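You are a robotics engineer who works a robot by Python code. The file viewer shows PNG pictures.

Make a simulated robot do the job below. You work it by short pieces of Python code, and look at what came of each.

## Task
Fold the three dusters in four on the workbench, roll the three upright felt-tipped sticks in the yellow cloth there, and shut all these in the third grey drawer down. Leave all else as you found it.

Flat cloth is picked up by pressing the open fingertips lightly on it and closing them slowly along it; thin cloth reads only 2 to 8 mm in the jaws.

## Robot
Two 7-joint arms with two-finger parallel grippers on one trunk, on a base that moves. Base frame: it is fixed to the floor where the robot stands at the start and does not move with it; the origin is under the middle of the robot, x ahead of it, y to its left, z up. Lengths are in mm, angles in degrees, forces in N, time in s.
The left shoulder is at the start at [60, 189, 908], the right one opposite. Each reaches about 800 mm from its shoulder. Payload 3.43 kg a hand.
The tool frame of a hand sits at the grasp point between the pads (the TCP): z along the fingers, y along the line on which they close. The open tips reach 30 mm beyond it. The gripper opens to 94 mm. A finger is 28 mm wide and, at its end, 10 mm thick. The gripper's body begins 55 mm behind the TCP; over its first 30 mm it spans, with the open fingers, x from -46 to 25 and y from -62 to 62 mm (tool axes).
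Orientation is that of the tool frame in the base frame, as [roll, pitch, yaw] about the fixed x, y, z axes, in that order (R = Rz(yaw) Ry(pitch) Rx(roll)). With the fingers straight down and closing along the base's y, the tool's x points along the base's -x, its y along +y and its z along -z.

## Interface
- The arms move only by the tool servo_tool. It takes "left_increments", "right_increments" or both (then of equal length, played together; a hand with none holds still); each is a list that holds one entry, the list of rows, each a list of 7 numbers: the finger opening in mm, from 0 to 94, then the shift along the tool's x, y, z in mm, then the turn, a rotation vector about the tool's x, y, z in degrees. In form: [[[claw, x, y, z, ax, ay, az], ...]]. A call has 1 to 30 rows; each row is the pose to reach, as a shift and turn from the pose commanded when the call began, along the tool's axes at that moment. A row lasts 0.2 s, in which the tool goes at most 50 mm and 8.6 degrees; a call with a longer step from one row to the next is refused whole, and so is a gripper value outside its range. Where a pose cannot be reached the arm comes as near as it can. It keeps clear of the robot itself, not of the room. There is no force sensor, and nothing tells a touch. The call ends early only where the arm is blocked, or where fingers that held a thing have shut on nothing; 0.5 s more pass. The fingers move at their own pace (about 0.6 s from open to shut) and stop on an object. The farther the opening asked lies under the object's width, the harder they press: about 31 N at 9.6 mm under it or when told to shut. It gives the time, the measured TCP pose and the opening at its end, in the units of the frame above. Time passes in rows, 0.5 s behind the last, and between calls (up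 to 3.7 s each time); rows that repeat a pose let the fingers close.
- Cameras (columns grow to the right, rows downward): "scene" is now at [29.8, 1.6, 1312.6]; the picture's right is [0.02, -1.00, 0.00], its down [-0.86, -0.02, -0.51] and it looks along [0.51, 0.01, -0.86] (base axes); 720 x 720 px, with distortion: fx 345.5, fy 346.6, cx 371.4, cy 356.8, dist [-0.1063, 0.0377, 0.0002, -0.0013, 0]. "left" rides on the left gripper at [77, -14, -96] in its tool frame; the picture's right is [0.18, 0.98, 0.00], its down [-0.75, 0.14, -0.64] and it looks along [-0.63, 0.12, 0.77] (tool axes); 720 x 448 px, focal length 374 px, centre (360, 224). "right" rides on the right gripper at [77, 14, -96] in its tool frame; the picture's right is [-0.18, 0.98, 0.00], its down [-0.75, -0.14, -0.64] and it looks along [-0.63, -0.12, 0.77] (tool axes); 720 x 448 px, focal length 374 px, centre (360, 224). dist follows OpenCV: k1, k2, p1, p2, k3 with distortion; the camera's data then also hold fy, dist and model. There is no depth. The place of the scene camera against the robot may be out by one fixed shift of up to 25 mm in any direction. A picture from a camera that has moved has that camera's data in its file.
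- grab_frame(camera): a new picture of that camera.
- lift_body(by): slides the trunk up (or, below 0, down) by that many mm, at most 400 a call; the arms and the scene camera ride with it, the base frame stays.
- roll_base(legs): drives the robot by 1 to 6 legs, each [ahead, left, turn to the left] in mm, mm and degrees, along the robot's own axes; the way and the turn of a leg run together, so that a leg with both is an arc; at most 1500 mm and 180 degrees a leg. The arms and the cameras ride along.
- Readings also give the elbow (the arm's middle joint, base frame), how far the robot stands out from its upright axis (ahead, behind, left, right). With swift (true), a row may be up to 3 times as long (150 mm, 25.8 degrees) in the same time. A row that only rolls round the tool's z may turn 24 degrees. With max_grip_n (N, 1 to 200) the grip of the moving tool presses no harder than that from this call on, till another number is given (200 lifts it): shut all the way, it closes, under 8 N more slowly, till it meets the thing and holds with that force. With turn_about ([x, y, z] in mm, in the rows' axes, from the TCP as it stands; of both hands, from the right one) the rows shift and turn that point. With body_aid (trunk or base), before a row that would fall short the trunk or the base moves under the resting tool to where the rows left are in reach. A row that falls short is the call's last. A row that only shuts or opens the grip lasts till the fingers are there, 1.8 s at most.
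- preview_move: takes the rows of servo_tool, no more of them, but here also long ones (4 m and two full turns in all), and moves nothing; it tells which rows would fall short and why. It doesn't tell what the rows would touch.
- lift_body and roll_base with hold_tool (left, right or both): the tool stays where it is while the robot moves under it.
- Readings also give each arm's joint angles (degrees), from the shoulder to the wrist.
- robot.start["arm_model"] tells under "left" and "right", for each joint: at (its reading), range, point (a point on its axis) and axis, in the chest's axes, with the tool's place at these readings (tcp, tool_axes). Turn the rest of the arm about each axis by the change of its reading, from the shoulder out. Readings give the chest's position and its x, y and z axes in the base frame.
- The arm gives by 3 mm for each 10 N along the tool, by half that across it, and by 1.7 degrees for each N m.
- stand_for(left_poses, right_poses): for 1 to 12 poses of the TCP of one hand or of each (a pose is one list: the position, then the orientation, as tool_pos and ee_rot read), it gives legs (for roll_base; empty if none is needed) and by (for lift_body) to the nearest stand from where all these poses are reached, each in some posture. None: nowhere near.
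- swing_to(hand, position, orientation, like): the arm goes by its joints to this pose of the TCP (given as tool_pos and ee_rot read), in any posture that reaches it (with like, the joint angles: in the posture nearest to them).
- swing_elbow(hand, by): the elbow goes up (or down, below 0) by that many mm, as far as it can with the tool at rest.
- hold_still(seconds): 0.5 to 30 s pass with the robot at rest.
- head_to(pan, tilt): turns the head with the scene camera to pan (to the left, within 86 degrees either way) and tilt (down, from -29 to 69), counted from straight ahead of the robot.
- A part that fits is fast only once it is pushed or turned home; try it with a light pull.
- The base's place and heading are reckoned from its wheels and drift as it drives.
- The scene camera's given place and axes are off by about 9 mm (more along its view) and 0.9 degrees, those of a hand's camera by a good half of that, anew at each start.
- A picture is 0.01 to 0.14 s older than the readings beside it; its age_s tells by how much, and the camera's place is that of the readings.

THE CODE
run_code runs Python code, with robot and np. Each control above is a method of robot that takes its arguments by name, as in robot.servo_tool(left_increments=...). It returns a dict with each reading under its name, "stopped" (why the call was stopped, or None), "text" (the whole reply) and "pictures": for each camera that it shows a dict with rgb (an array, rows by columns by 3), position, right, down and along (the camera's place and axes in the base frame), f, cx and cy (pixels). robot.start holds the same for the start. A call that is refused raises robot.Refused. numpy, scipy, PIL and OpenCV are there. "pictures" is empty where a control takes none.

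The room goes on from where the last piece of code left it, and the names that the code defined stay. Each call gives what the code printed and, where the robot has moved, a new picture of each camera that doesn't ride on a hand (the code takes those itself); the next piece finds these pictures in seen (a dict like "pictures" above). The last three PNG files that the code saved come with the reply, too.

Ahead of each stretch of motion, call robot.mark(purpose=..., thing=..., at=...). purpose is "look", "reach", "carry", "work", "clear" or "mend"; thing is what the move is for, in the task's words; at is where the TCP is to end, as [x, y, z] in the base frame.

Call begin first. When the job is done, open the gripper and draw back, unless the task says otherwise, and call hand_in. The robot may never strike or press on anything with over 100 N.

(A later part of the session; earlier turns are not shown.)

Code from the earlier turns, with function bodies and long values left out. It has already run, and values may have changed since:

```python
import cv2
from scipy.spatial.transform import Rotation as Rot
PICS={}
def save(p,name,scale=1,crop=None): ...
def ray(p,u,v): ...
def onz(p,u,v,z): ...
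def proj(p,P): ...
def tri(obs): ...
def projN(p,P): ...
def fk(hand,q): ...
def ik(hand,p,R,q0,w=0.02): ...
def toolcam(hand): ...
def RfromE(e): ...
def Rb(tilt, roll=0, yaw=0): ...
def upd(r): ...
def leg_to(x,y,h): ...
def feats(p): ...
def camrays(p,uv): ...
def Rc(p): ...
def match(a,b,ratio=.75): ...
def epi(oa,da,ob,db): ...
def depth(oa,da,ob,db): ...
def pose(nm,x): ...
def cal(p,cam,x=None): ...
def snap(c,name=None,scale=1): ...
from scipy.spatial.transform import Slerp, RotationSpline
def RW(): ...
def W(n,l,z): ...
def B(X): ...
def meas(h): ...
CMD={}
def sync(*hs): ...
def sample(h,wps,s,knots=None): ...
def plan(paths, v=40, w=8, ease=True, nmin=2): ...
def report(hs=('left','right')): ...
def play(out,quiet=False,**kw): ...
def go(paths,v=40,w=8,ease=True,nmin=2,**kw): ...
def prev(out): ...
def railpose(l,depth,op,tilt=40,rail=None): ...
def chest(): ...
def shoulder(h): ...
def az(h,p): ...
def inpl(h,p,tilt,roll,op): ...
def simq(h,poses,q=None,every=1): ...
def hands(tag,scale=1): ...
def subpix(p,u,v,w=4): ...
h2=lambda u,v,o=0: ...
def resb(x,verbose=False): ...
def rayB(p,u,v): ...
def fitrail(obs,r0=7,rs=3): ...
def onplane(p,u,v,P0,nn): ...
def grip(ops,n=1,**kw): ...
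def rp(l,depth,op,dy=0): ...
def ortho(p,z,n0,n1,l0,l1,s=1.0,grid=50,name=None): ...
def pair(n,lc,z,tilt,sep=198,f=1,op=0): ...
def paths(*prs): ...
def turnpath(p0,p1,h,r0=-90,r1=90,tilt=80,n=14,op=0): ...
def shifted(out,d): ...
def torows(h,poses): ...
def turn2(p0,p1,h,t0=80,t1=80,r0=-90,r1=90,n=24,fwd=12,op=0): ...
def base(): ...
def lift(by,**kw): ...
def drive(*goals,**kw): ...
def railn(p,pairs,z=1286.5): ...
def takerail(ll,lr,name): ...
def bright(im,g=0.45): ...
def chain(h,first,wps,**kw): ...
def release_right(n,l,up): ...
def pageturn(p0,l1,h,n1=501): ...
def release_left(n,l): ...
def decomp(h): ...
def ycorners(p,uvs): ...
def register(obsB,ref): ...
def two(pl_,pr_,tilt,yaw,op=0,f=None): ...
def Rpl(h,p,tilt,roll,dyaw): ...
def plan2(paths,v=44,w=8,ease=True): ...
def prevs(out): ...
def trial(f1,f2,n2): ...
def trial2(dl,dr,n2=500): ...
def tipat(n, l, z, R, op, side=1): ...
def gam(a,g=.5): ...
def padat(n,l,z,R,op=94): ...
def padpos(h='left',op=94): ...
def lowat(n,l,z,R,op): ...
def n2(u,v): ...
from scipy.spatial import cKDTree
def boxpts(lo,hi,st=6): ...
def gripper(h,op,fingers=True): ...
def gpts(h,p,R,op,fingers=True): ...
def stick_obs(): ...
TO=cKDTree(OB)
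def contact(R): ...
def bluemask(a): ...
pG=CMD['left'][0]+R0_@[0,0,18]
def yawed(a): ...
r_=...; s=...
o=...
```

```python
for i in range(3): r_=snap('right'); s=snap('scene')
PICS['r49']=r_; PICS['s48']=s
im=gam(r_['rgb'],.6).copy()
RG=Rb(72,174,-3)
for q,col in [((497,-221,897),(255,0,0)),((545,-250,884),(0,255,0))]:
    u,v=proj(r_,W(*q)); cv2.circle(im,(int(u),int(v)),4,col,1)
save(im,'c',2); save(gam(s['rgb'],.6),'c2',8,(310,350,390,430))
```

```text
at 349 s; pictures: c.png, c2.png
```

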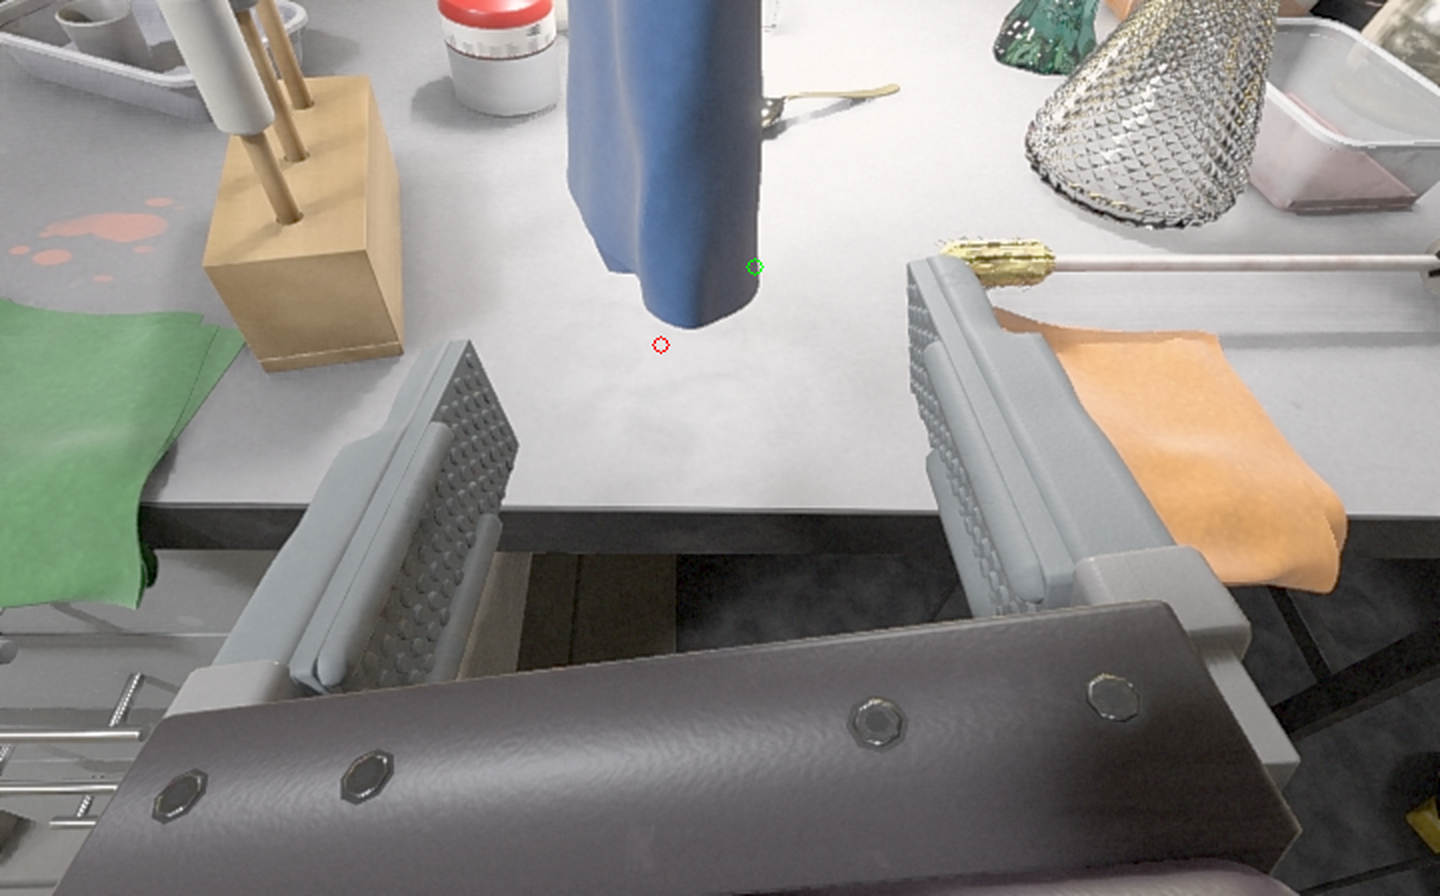

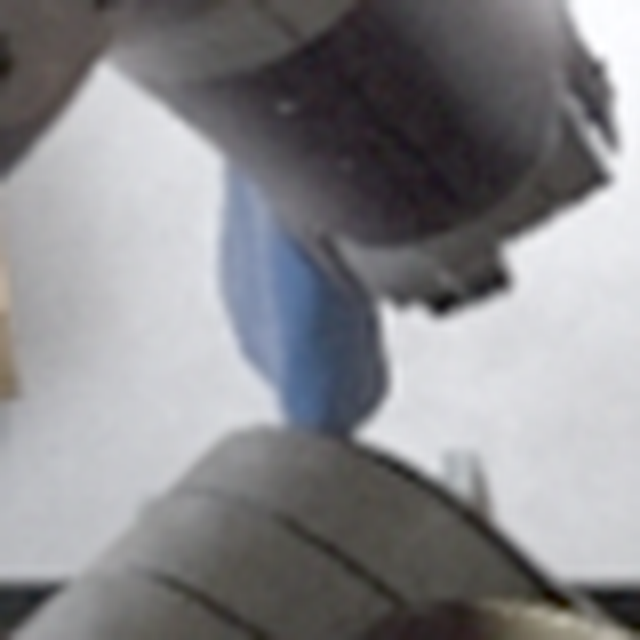

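```python
RG=Rb(72,173,-1)
o=plan({'right':[([480,-227,922],Rb(74,168,-2),82),([527,-228,908],RG,80)]},v=24); t=prevs(o); print(t)
if 'every row' in t:
    robot.mark(purpose='mend',thing='blue duster: take the fold\'s lower end',at=W(*o['right'][-1][0]).tolist())
    play(o); hands('50'); save(gam(PICS['r50']['rgb'],.55),'c',2)
```

```text
every row is in reach
rows 6 t 355.7
right [ 527.3 -230.2  905.9] err(tool) [-2.1  2.   1. ] rot [-0.3  0.1 -0.2] open 79.2 q [-38.0, 66.9, 36.9, 64.5, 42.5, -63.3, 165.0]
at 357 s; pictures: scene, hands.png, c.png
```

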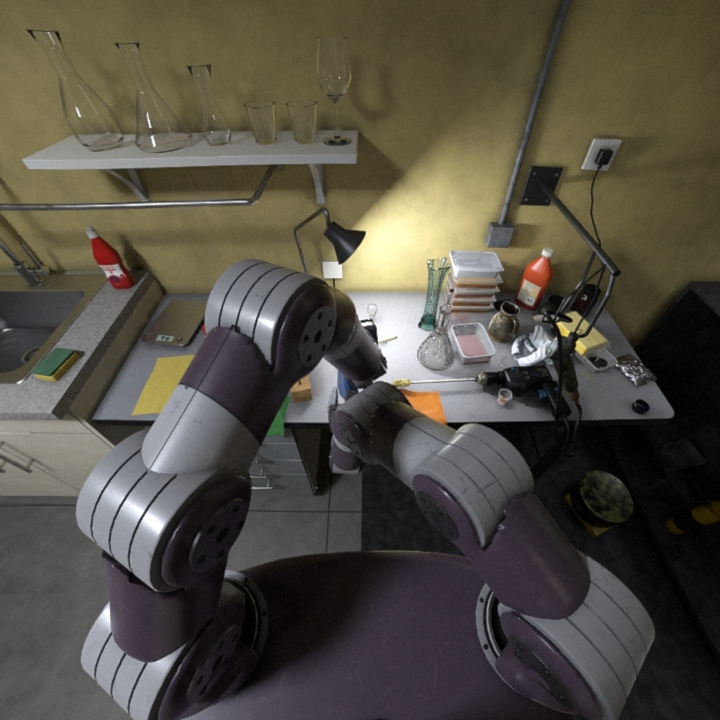

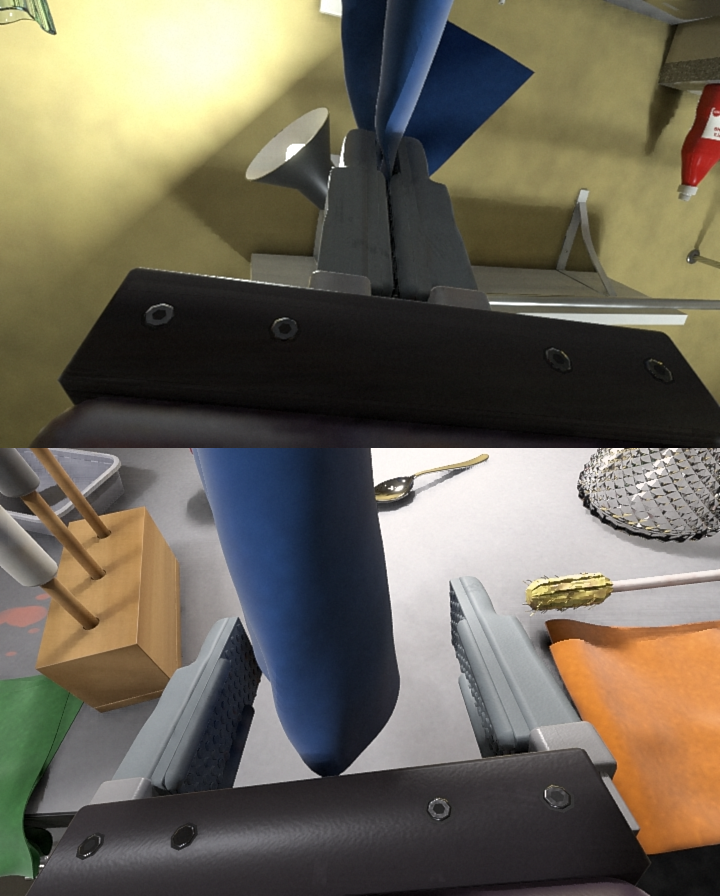

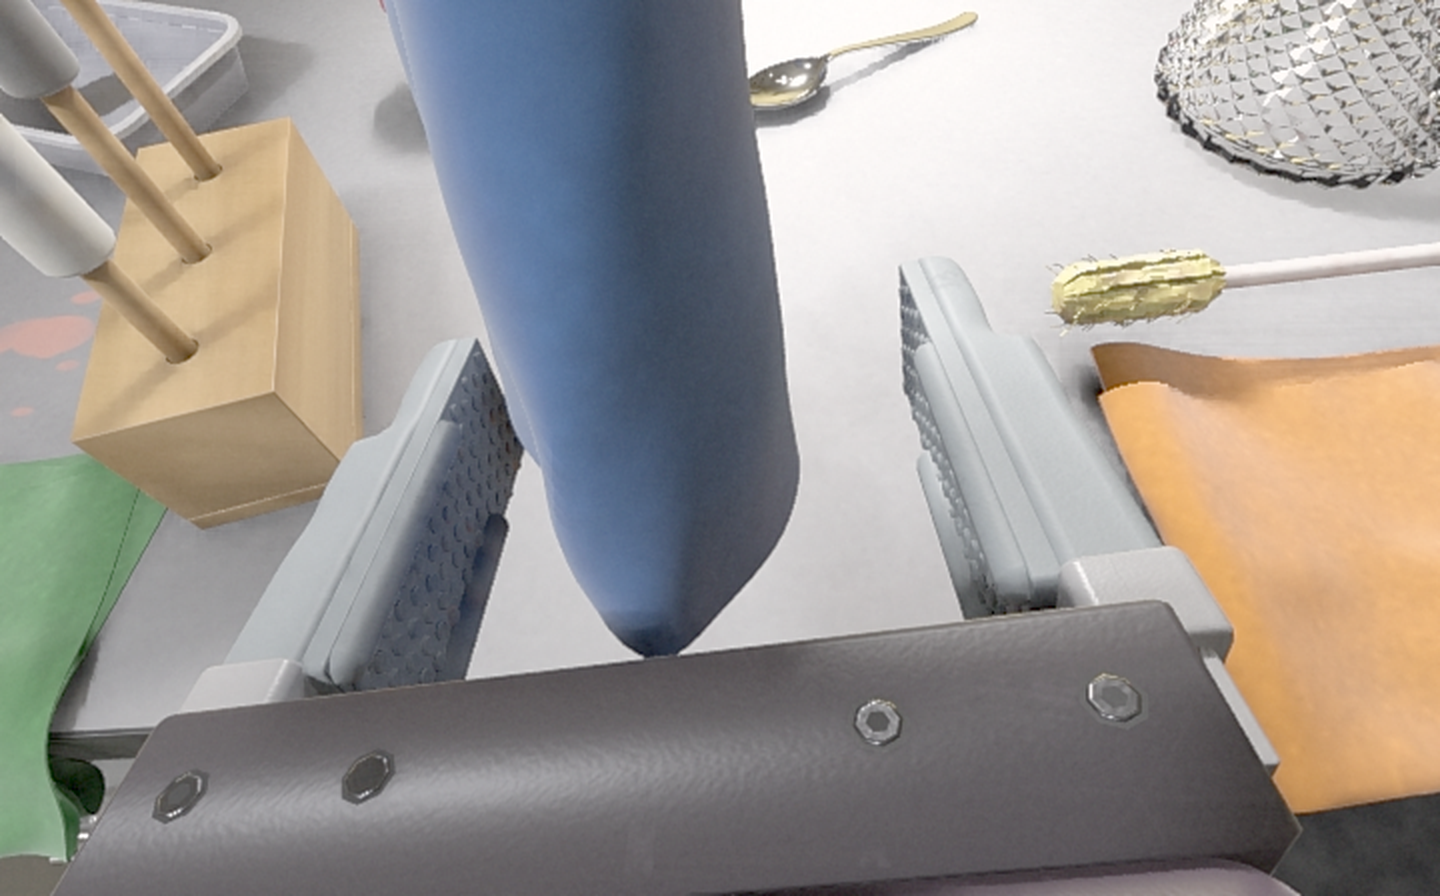

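```python
X,r=tri([(PICS['r49'],344,164),(PICS['r50'],329,329)]); p,R=meas('right'); loc=R.T@(B(X)-p); print(np.round(B(X)),r,np.round(loc))
robot.mark(purpose='mend',thing='blue duster: take the fold\'s lower end',at=W(*CMD['right'][0]).tolist())
if loc[0]<-10 and loc[2]<-15:
    p,R,_=CMD['right']
    play({'right':[(p,R,40),(p,R,0),(p,R,0)]},max_grip_n=9); hands('51')
```

```text
[ 490. -226.  910.] [0.9 0.9] [ -7.  -4. -37.]
at 357 s; pictures: none, as the robot has not moved
```

```python
p,R,_=CMD['right']; p1=p+R@[12,-2,-5]
robot.mark(purpose='mend',thing='blue duster: take the fold\'s lower end',at=W(*p1).tolist())
play({'right':[((p+p1)/2,R,70),(p1,R,56),(p1,R,25),(p1,R,0),(p1,R,0)]},max_grip_n=9); hands('51')
```

```text
rows 5 t 363.3
right [ 526.4 -227.1  918.7] err(tool) [-2.   2.4  1.1] rot [ 0.1 -0.3  0. ] open 6.8 q [-38.3, 63.8, 37.5, 66.5, 42.8, -62.7, 165.0]
at 365 s; pictures: scene, hands.png
```

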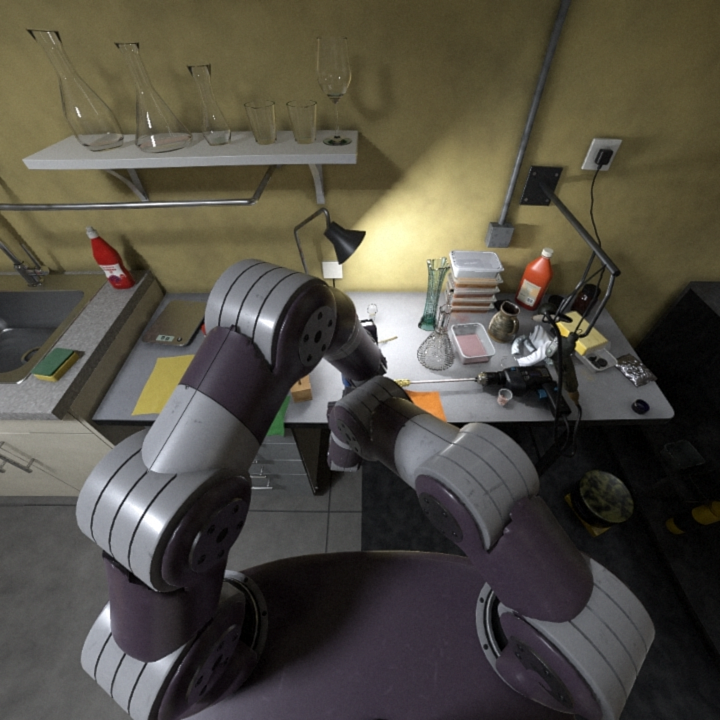

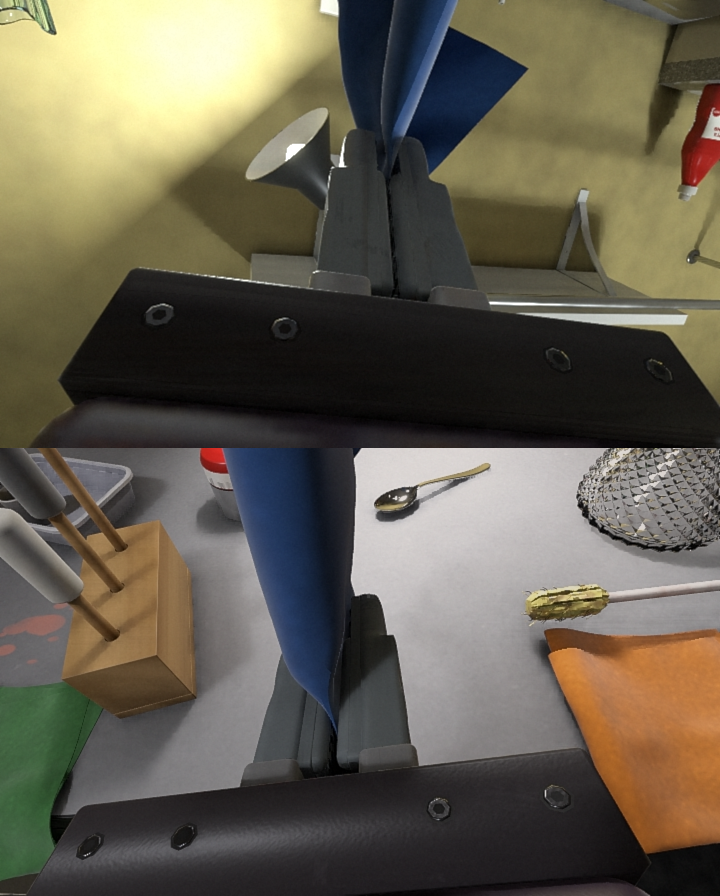

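```python
FLo=np.array([0,0,6.]); FRo=np.array([0,0,-38.])
FL=CMD['left'][0]+CMD['left'][1]@FLo; FR=CMD['right'][0]+CMD['right'][1]@FRo
DF=np.linalg.norm(FL-FR); u0=(FR-FL)/DF; print(FL,FR,DF,u0, np.degrees(np.arccos(u0@CMD['left'][1][:,2])),np.degrees(np.arccos(u0@CMD['right'][1][:,2])))
def pairpath(mid1,u1,RL1,RR1,n,d1=None,bulge=(0,0,0)):
    FL=CMD['left'][0]+CMD['left'][1]@FLo; FR=CMD['right'][0]+CMD['right'][1]@FRo
    d0=np.linalg.norm(FL-FR); u0=(FR-FL)/d0; m0=(FL+FR)/2; d1=d1 or d0; u1=np.array(u1,float); u1/=np.linalg.norm(u1)
    ax=np.cross(u0,u1); an=np.arctan2(np.linalg.norm(ax),u0@u1); ax=ax/max(np.linalg.norm(ax),1e-9)
    vel=np.ones(n); vel[[0,-1]]=.4; vel[[1,-2]]=.8; out={'left':[],'right':[]}
    SL=Slerp([0,1],Rot.from_matrix([CMD['left'][1],RL1])); SR=Slerp([0,1],Rot.from_matrix([CMD['right'][1],RR1]))
    for s in np.clip(np.cumsum(vel)/vel.sum(),0,1):
        u=Rot.from_rotvec(ax*an*s).apply(u0); m=m0+(np.array(mid1)-m0)*s+np.array(bulge)*np.sin(np.pi*s); d=d0+(d1-d0)*s
        a=SL(s).as_matrix(); b=SR(s).as_matrix()
        out['left'].append((m-u*d/2-a@FLo,a,0)); out['right'].append((m+u*d/2-b@FRo,b,0))
    return out
for toe in (0,5,10):
    o=pairpath([555,-243,985],[0,-1,0],Rb(62,-90,-toe),Rb(62,90,toe),16,DF-3,bulge=(10,0,25))
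    print(toe,prevs(o)[:160],[round(cKDTree(gpts('left',*x)).query(gpts('right',*y))[0].min()) for x,y in list(zip(o['left'],o['right']))[::3]])
print(o['left'][-1][0],o['right'][-1][0])
```

```text
[ 565.7 -217.3 1122.5] [ 489.8 -223.9  932.4] 204.78179758256888 [-0.4 -0.  -0.9] 86.69811361062797 93.73100784669
0 every row is in reach [18, 14, 11, 9, 8, 9]
5 every row is in reach [19, 16, 15, 15, 17, 18]
10 every row is in reach [19, 19, 20, 23, 27, 30]
[ 549.8 -141.2  987.8] [ 588.  -338.1  967.2]
at 371 s; pictures: scene
```

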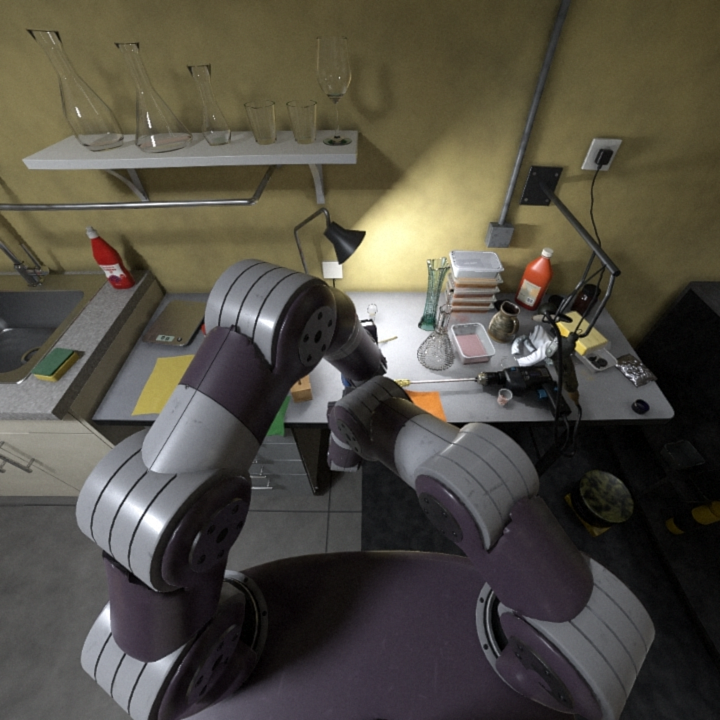

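```python
o=pairpath([550,-246,985],[0,-1,0],Rb(62,-90,-3),Rb(62,90,3),16,DF-3,bulge=(10,0,25))
t=prevs(o); print(t)
if 'every row' in t:
    robot.mark(purpose='mend',thing='blue duster: bring it level',at=W(*o['right'][-1][0]).tolist())
    play(o); hands('52'); PICS['s49']=s=snap('scene'); save(gam(s['rgb'],.7),'c',6,(290,320,440,430))
```

```text
every row is in reach
rows 16 t 379.2
left [ 543.8 -146.2  986.5] err(tool) [ 1.5  1.6 -0.1] rot [ 0.   0.  -0.2] open 6.0 q [-9.5, 36.3, 48.0, 85.9, 7.3, -52.5, 88.1]
right [ 583.6 -346.8  965.1] err(tool) [-1.7 -1.8  1. ] rot [ 0.2 -0.   0.2] open 6.8 q [-15.5, 50.9, 34.0, 80.9, 14.8, -48.2, 86.8]
at 382 s; pictures: scene, hands.png, c.png
```

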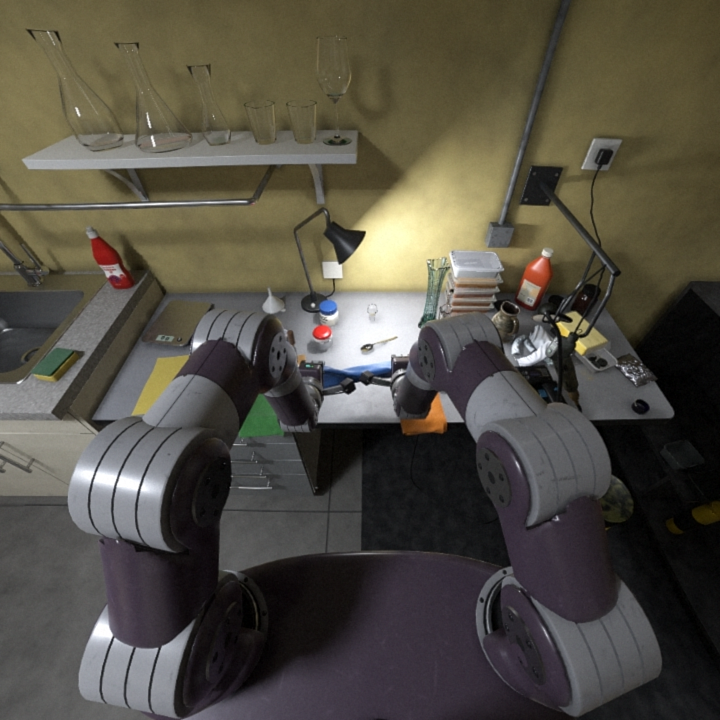

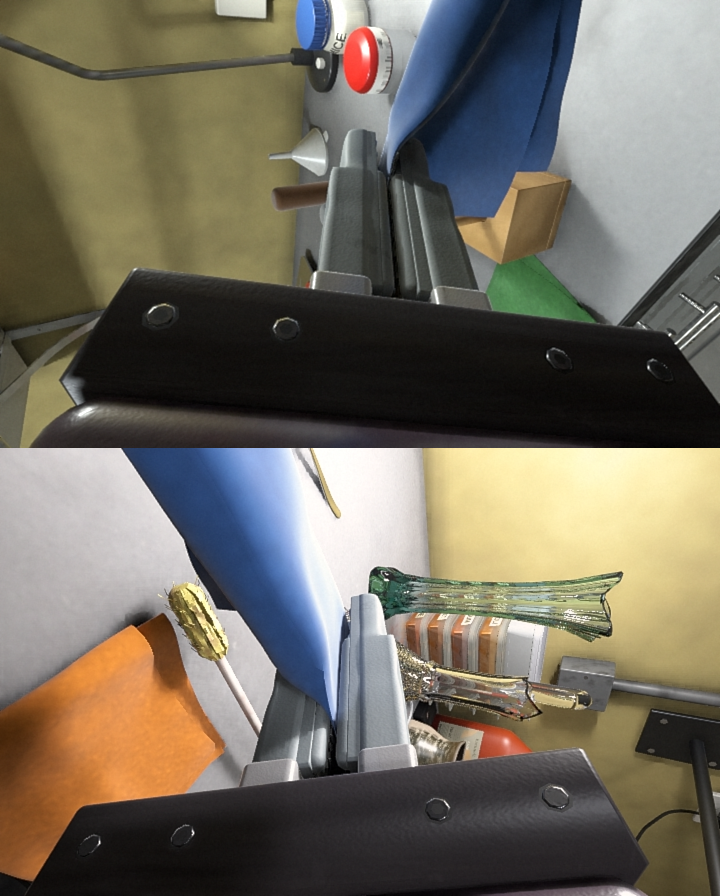

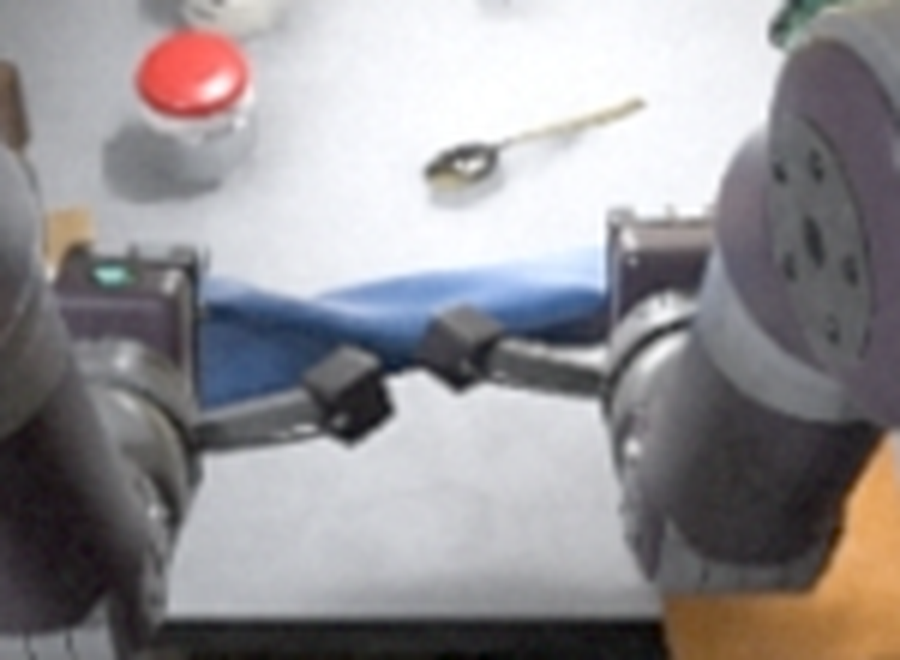

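```python
c=snap('left'); r_=snap('right'); PICS['l53']=c; PICS['r53']=r_
N=np.array([1.,0,0])
for nm,uv in [('A',(492,217)),('B',(545,172)),('edgeA',(556,0)),('edgeB',(580,0))]:
    print(nm,[np.round(onplane(c,*uv,[n,0,0],N)) for n in (555,570,585,600)])
for nm,uv in [('r1',(188,95)),('r2',(207,163)),('r3',(232,162))]:
    print(nm,[np.round(onplane(r_,*uv,[n,0,0],N)) for n in (600,620,640)])
save(np.vstack([gam(c['rgb'],.55)[:260,300:660],gam(r_['rgb'],.55)[:300,90:450]]),'c',2.5)
```

```text
A [array([ 555., -118.,  911.]), array([ 570., -103.,  888.]), array([585., -87., 866.]), array([600., -72., 843.])]
B [array([ 555., -141.,  886.]), array([ 570., -129.,  860.]), array([ 585., -117.,  834.]), array([ 600., -105.,  808.])]
edgeA [array([ 555., -209.,  929.]), array([ 570., -208.,  909.]), array([ 585., -207.,  890.]), array([ 600., -207.,  870.])]
edgeB [array([ 555., -210.,  917.]), array([ 570., -210.,  896.]), array([ 585., -209.,  874.]), array([ 600., -208.,  853.])]
r1 [array([ 600., -311.,  891.]), array([ 620., -319.,  862.]), array([ 640., -327.,  833.])]
r2 [array([ 600., -343.,  882.]), array([ 620., -358.,  852.]), array([ 640., -373.,  821.])]
r3 [array([ 600., -341.,  900.]), array([ 620., -355.,  873.]), array([ 640., -369.,  846.])]
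at 387 s; pictures: c.png
```

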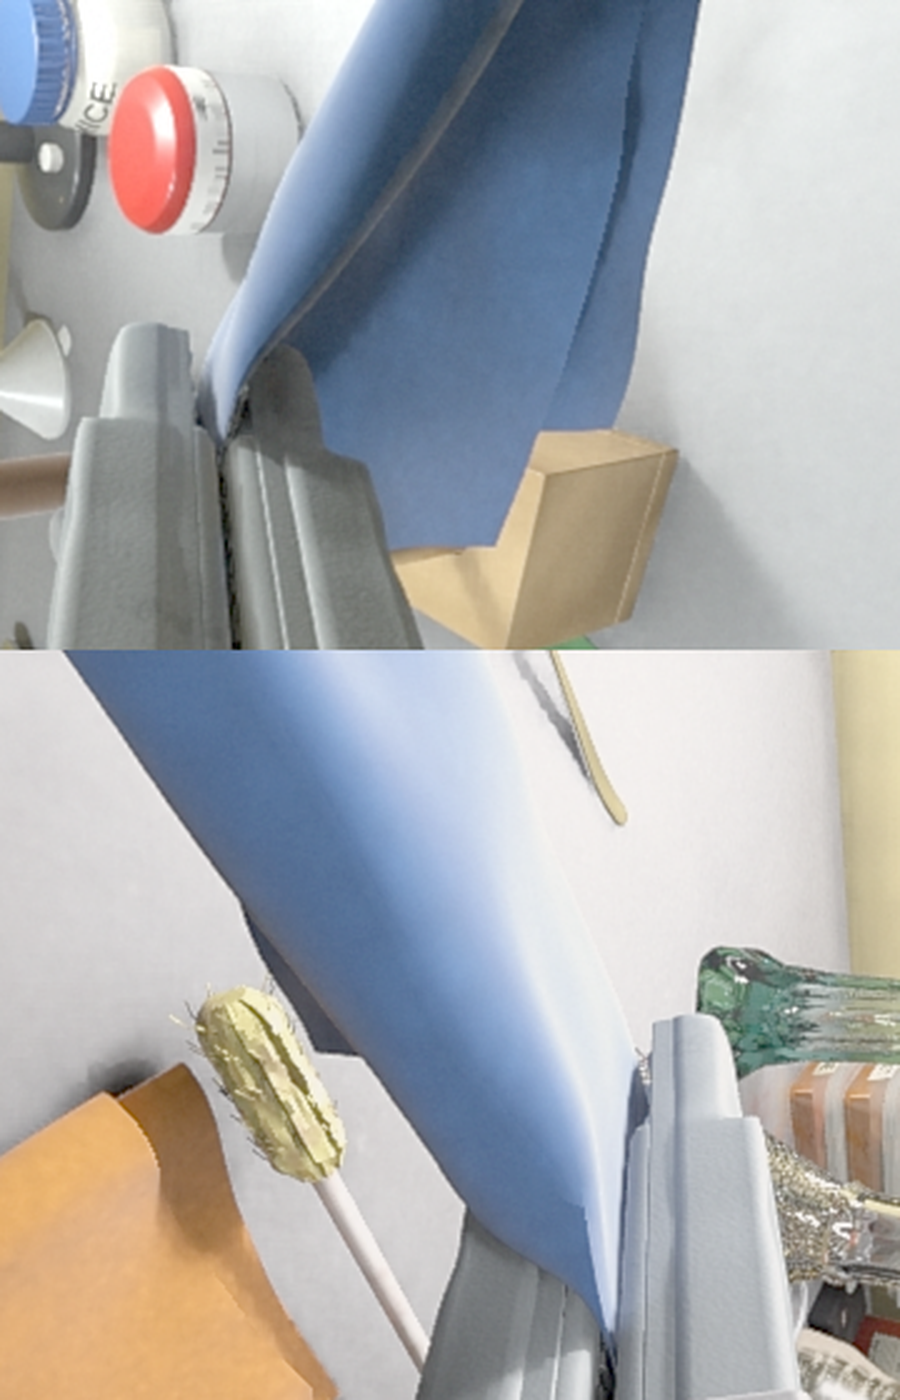

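```python
def Lw(f,t,y): R=Rb(t,-90,y); return (np.array(f,float)-R@FLo,R,0)
def Rw(f,t,y): R=Rb(t,90,y); return (np.array(f,float)-R@FRo,R,0)
wl=[Lw([598,-157,940],66,-17),Lw([540,-151,883],74,-10),Lw([497,-145,843],80,-5),Lw([476,-143,822],82,-3)]
wr=[Rw([535,-346,928],66,-12),Rw([505,-346,882],74,-4),Rw([484,-344,858],79,1),Rw([476,-343,850],80,3)]
o=plan({'left':wl,'right':wr},v=17); t=prevs(o); print(len(o['left']),t)
print([round(np.linalg.norm(a[0]+a[1]@FLo-b[0]-b[1]@FRo)) for a,b in zip(o['left'],o['right'])])
print([round(cKDTree(gpts('left',*x)).query(gpts('right',*y))[0].min()) for x,y in zip(o['left'],o['right'])])
print([round(TO.query(gpts('left',*x))[0].min()) for x in o['left']])
if 'every row' in t:
    robot.mark(purpose='carry',thing='blue duster: lay it back on the bench',at=W(*o['right'][-1][0]).tolist())
    play(o); hands('54'); PICS['s50']=s=snap('scene'); ortho(s,803,430,680,-420,-20,s=3,name='o2')
```

```text
17 every row is in reach
[201, 200, 200, 200, 200, 201, 201, 200, 199, 198, 198, 199, 199, 200, 201, 201, 202]
[13, 11, 11, 11, 10, 11, 11, 11, 11, 11, 11, 12, 13, 13, 14, 14, 15]
[52, 52, 51, 47, 36, 35, 41, 50, 43, 39, 41, 45, 51, 60, 70, 78, 82]
rows 17 t 395.7
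left [ 470.1 -144.4  822.3] err(tool) [1.7 0.5 0.2] rot [0.2 0.1 0.1] open 6.0 q [-11.7, 83.1, 48.3, 58.6, 8.4, -92.3, 90.8]
right [ 513.1 -343.2  841.4] err(tool) [-2.1 -2.  -0.1] rot [ 0.2  0.  -0.2] open 6.8 q [-21.1, 81.1, 40.0, 61.0, 18.2, -82.0, 91.1]
at 398 s; pictures: scene, hands.png, o2.png
```

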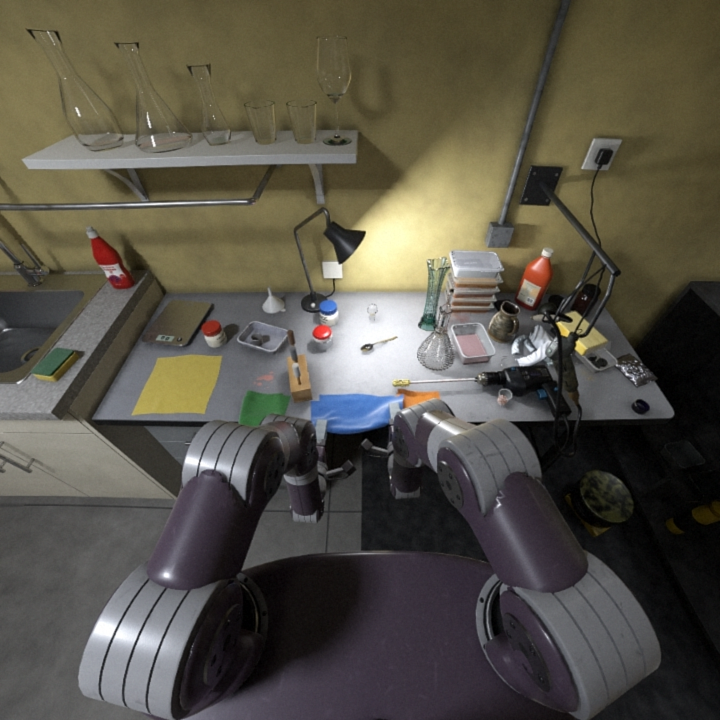

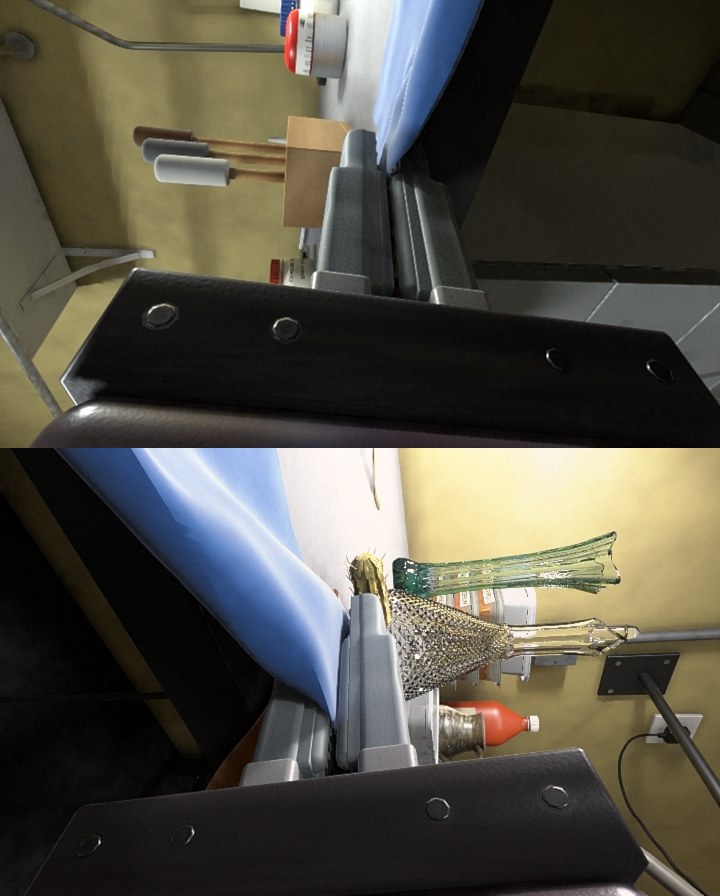

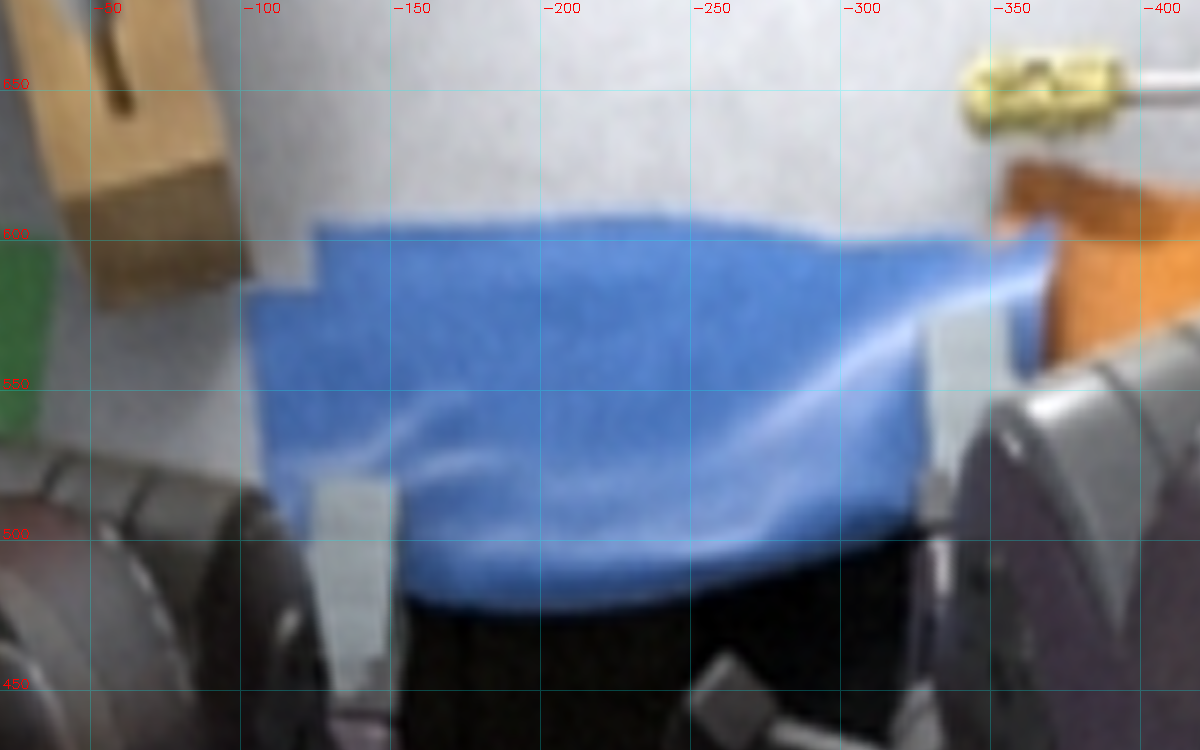

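```python
def pageturnR(p0,l1,h,n1):
    tp=turn2(p0,[n1,l1,838],h,t1=79,r0=90,r1=-90)[:17]
    y0=3
    tp=[(p,Rot.from_euler('z',y0*(1-i/16),degrees=True).as_matrix()@R,o) for i,(p,R,o) in enumerate(tp)]
    return chain('right',tp,[([n1+35,l1-11,878],Rb(80,-62),0),([n1+27,l1-1,856],Rb(80,-80),0),([n1,l1,838],Rb(79,-90),0)],v=15,ease=False)
p,R,_=CMD['left']
ol=[(p+[0,0,-2],R,70),(p+[-2,0,-4],R,70)]
ol=chain('left',ol,[([425,-138,820],Rb(82,-90,-3),70),([385,-50,865],Rb(74,-80,0),60),([385,20,930],Rb(60,-60,5),50)],v=40)
orr=pageturnR(CMD['right'][0],-137,63,514)
print(len(ol),len(orr),prevs({'left':ol}))
both={'left':ol+[ol[-1]]*len(orr),'right':[tuple(CMD['right'])]*len(ol)+orr}
print(prevs(both)); _=simq('right',orr,every=4)
print([round(TO.query(gpts('right',*x))[0].min()) for x in orr])
```

```text
11 25 every row is in reach
every row is in reach
right 0 [ 513. -341.  848.] [-21  80  40  62  19 -82  87] 0.0
right 4 [ 514. -322.  879.] [-25  74  40  68  23 -82  56] 0.0
right 8 [ 515. -280.  900.] [-32  72  36  71  31 -79  23] 0.0
right 12 [ 520. -225.  903.] [-39  76  29  68  40 -74 -12] 0.0
right 16 [ 525. -175.  888.] [-44  85  20  60  48 -69 -50] 0.0
right 20 [ 548. -143.  872.] [-45  98   9  48  52 -63 -88] 0.0
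right 24 [ 514. -137.  838.] [ -49  103    7   47   55  -65 -109] 0.0
[202, 199, 197, 194, 192, 190, 185, 175, 164, 153, 142, 130, 118, 105, 91, 77, 64, 49, 37, 28, 21, 19, 21, 27, 39]
at 404 s; pictures: scene
```

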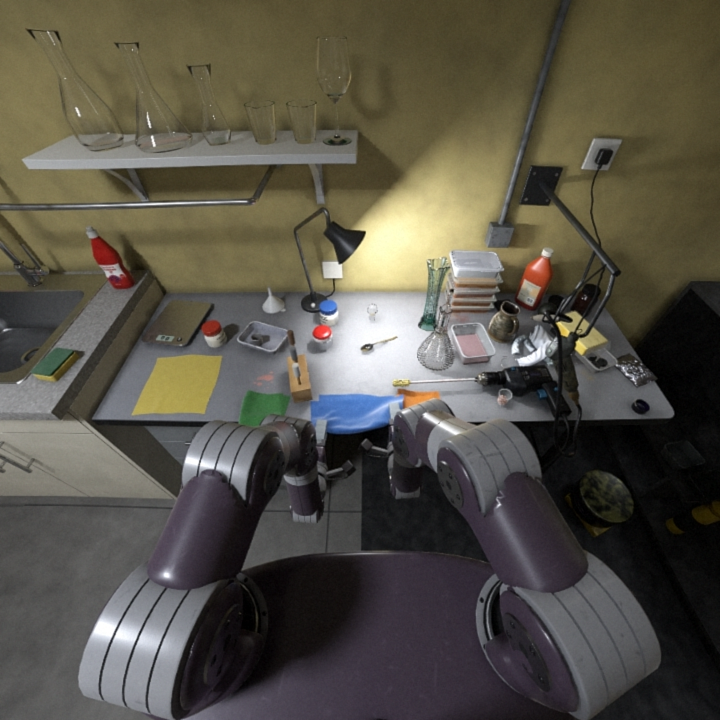

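```python
p,R,_=CMD['left']
ol=[(p,R,72),(p+[-3,0,-3],R,72)]
ol=chain('left',ol,[([425,-138,820],Rb(82,-90,-3),70),([385,-50,865],Rb(74,-80,0),60),([385,20,930],Rb(60,-60,5),50)],v=40)
robot.mark(purpose='clear',thing='blue duster',at=W(*ol[-1][0]).tolist())
play({'left':ol}); PICS['s51']=s=snap('scene'); ortho(s,803,430,680,-420,-20,s=3,name='o2')
```

```text
rows 11 t 408.2
left [384.2  17.6 929.5] err(tool) [ 2.5 -0.4 -0.6] rot [ 0.3  0.1 -0.1] open 51.6 q [25.7, 39.8, 58.5, 101.4, -18.4, -78.8, 52.6]
at 408 s; pictures: scene, o2.png
```

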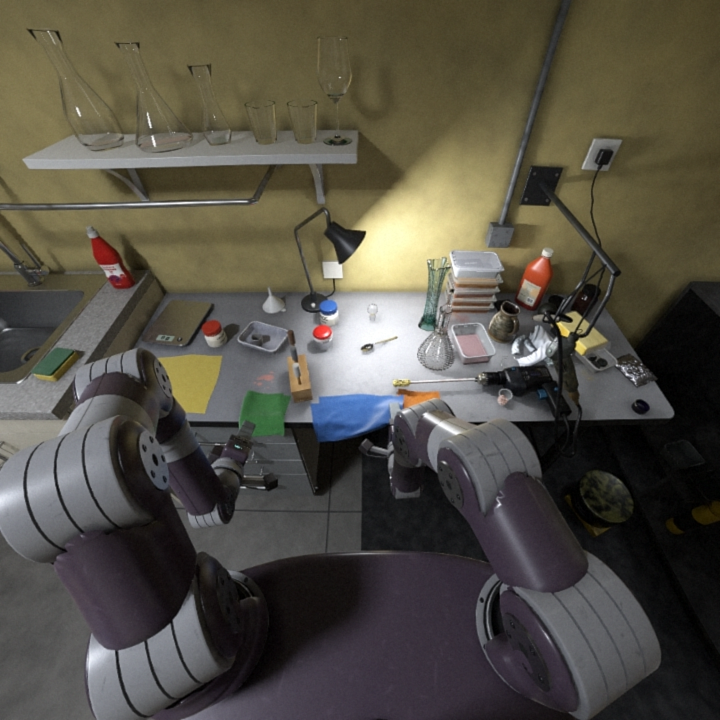

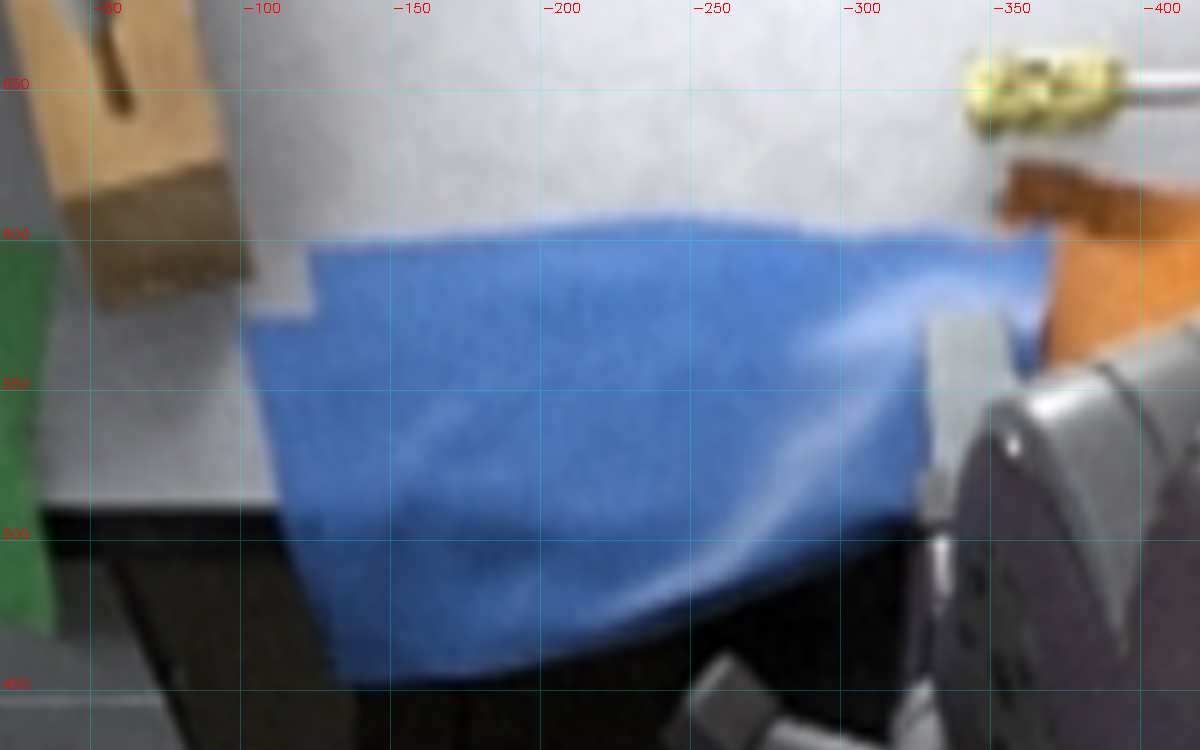

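```python
TR=cKDTree(gpts('right',*meas('right'),7)); TB=cKDTree(np.vstack([boxpts([584,-88,806],[608,-63,938],4),boxpts([628,-78,806],[652,-53,963]),
   np.array([np.array([571,-55,0])+a*np.array([13,-51,0])+b*np.array([125,30,0])+[0,0,z] for a in np.linspace(0,1,14) for b in np.linspace(0,1,30) for z in np.linspace(802,858,14)])]))
res=[]
for yaw in (-10,0,10,20):
  for tilt in (35,45,55):
    for roll in (-135,-120,-110,-45,-30,-15,0,15,30,45):
        R=Rb(tilt,roll,yaw); c0,sp=contact(R); d1=d2=1e3
        for q in [(563,-110),(570,-122),(591,-125)]:
            P=gpts('left',np.array([*q,803])-c0,R,0); d1=min(d1,TR.query(P)[0].min()); d2=min(d2,TB.query(P)[0].min())
        Q=gpts('left',np.array([*q,803])-c0,R,0,False); F=gripper('left',0)@R.T-c0; F=F[F[:,2]<6]
        res.append((d2,d1,yaw,tilt,roll,Q[Q[:,0]>465][:,2].min(),F[:,1].min(),F[:,1].max()))
for r in sorted(res,reverse=True)[:30]:
    if r[5]>815: print(np.round(r))
```

```text
[   7.   58.    0.   45. -110.  817.  -26.    4.]
[   7.   41.   10.   45. -110.  817.  -25.    6.]
[   7.   60.    0.   45. -120.  816.  -21.    6.]
[   6.   49.   10.   45. -120.  816.  -20.    7.]
[   6.   36.   20.   45. -110.  817.  -24.    7.]
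[   4.   44.   20.   45. -120.  816.  -17.    8.]
[   4.   65.   20.   35. -110.  835.  -23.    9.]
[   4.   76.  -10.   45. -120.  816.  -22.    5.]
[   3.   64.  -10.   45. -110.  817.  -27.    3.]
[  3.  54.  10.  45.   0. 823. -11.  11.]
at 408 s; pictures: none, as the robot has not moved
```

```python
RD=Rb(42,-115,5); cD,_=contact(RD); print(cD)
for q in [(560,-111),(562,-119),(566,-127),(578,-129),(590,-130)]: print(q,round(TB.query(gpts('left',np.array([*q,803])-cD,RD,0))[0].min()),end='; ')
hov=np.array([559,-111,812])-cD
o=plan({'left':[([490,-70,905],Rb(50,-92,5),15),(hov+[-8,2,22],RD,0),(hov,RD,0)]},v=36); t=prevs(o); print(len(o['left']),t)
print([round(TB.query(gpts('left',*x))[0].min()) for x in o['left']]); _=simq('left',o['left'],every=20)
if 'every row' in t:
    robot.mark(purpose='mend',thing='blue duster: slide its left end in',at=W(*hov).tolist())
    play(o); hands('55'); ortho(PICS['l55'],801,490,640,-230,-50,s=4,grid=20,name='o')
```

```text
[  8.8   9.6 -28.5]
(560, -111) 9; (562, -119) 11; (566, -127) 13; (578, -129) 14; (590, -130) 11; 10 every row is in reach
[156, 132, 105, 82, 63, 46, 34, 20, 14, 10]
left 0 [396.  11. 929.] [ 22  40  57 101 -15 -76  57] 0.0
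left 9 [ 550. -121.  840.] [ -8  64  34  70  17 -30 109] 0.0
rows 10 t 410.7
left [ 549.6 -123.4  839.9] err(tool) [ 2.   2.  -0.2] rot [-0.1 -0.1 -0.2] open 14.8 q [-7.9, 63.6, 33.8, 70.7, 17.7, -30.5, 109.0]
at 411 s; pictures: scene, hands.png, o.png
```

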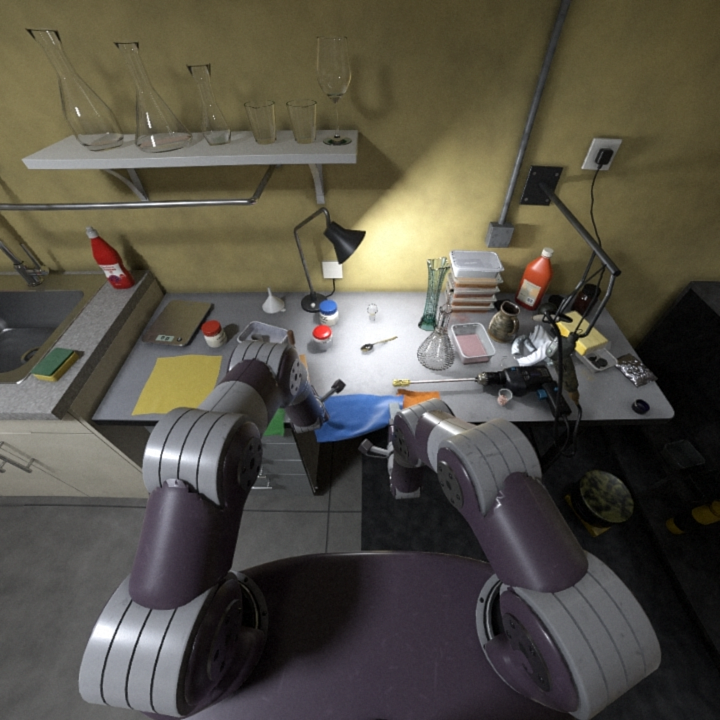

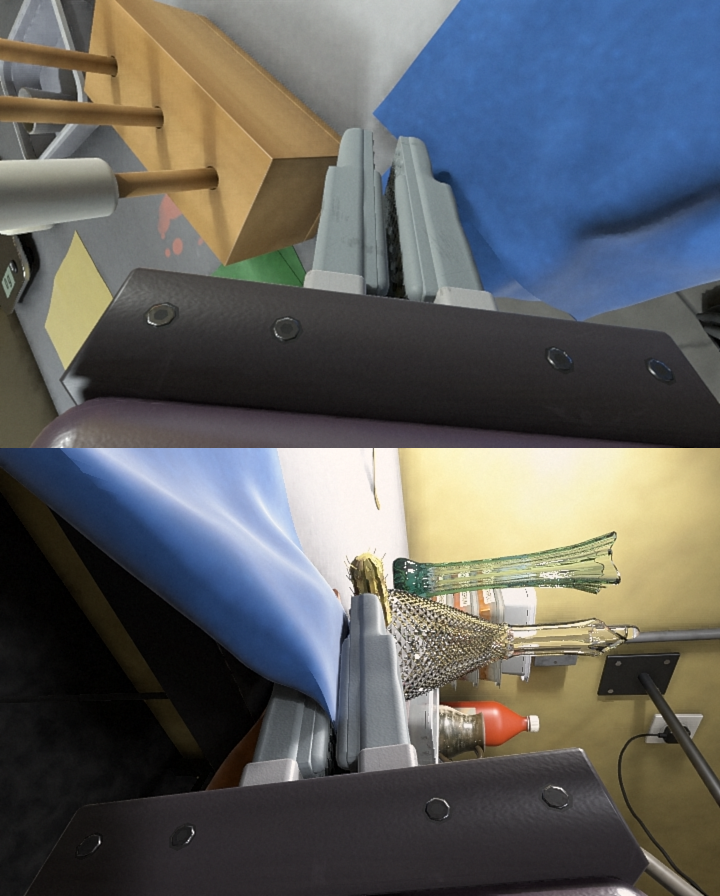

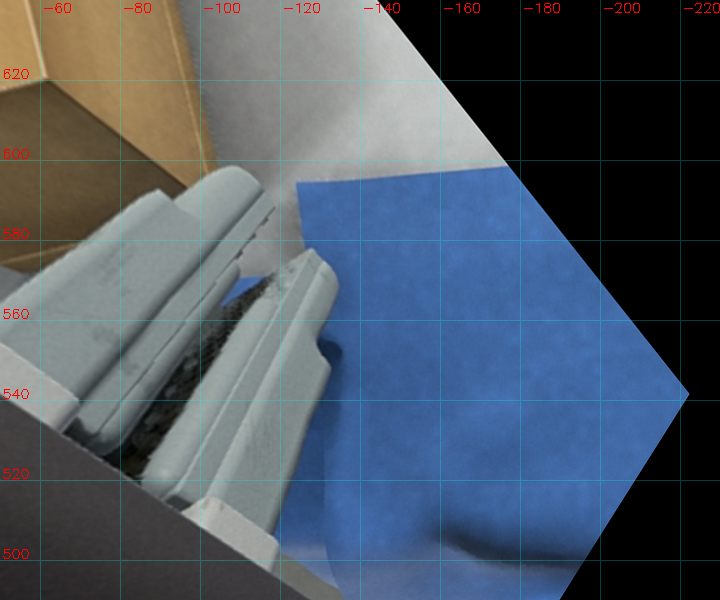

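```python
tg=np.array([560,-109,802.5])-cD; p=CMD['left'][0]
robot.mark(purpose='mend',thing='blue duster: slide its left end in',at=W(*tg).tolist())
play({'left':[(p,RD,0),((p+tg)/2,RD,0),(tg,RD,0)]}); print(meas('left')[0]-tg); hands('56')
```

```text
rows 3 t 412.2
left [ 551.6 -121.7  831.6] err(tool) [ 3.1  0.8 -0.4] rot [ 0.2 -0.  -0.2] open 0.0 q [-7.7, 65.6, 33.4, 69.0, 17.6, -30.7, 108.8]
[ 0.4 -3.1  0.6]
at 412 s; pictures: scene, hands.png
```

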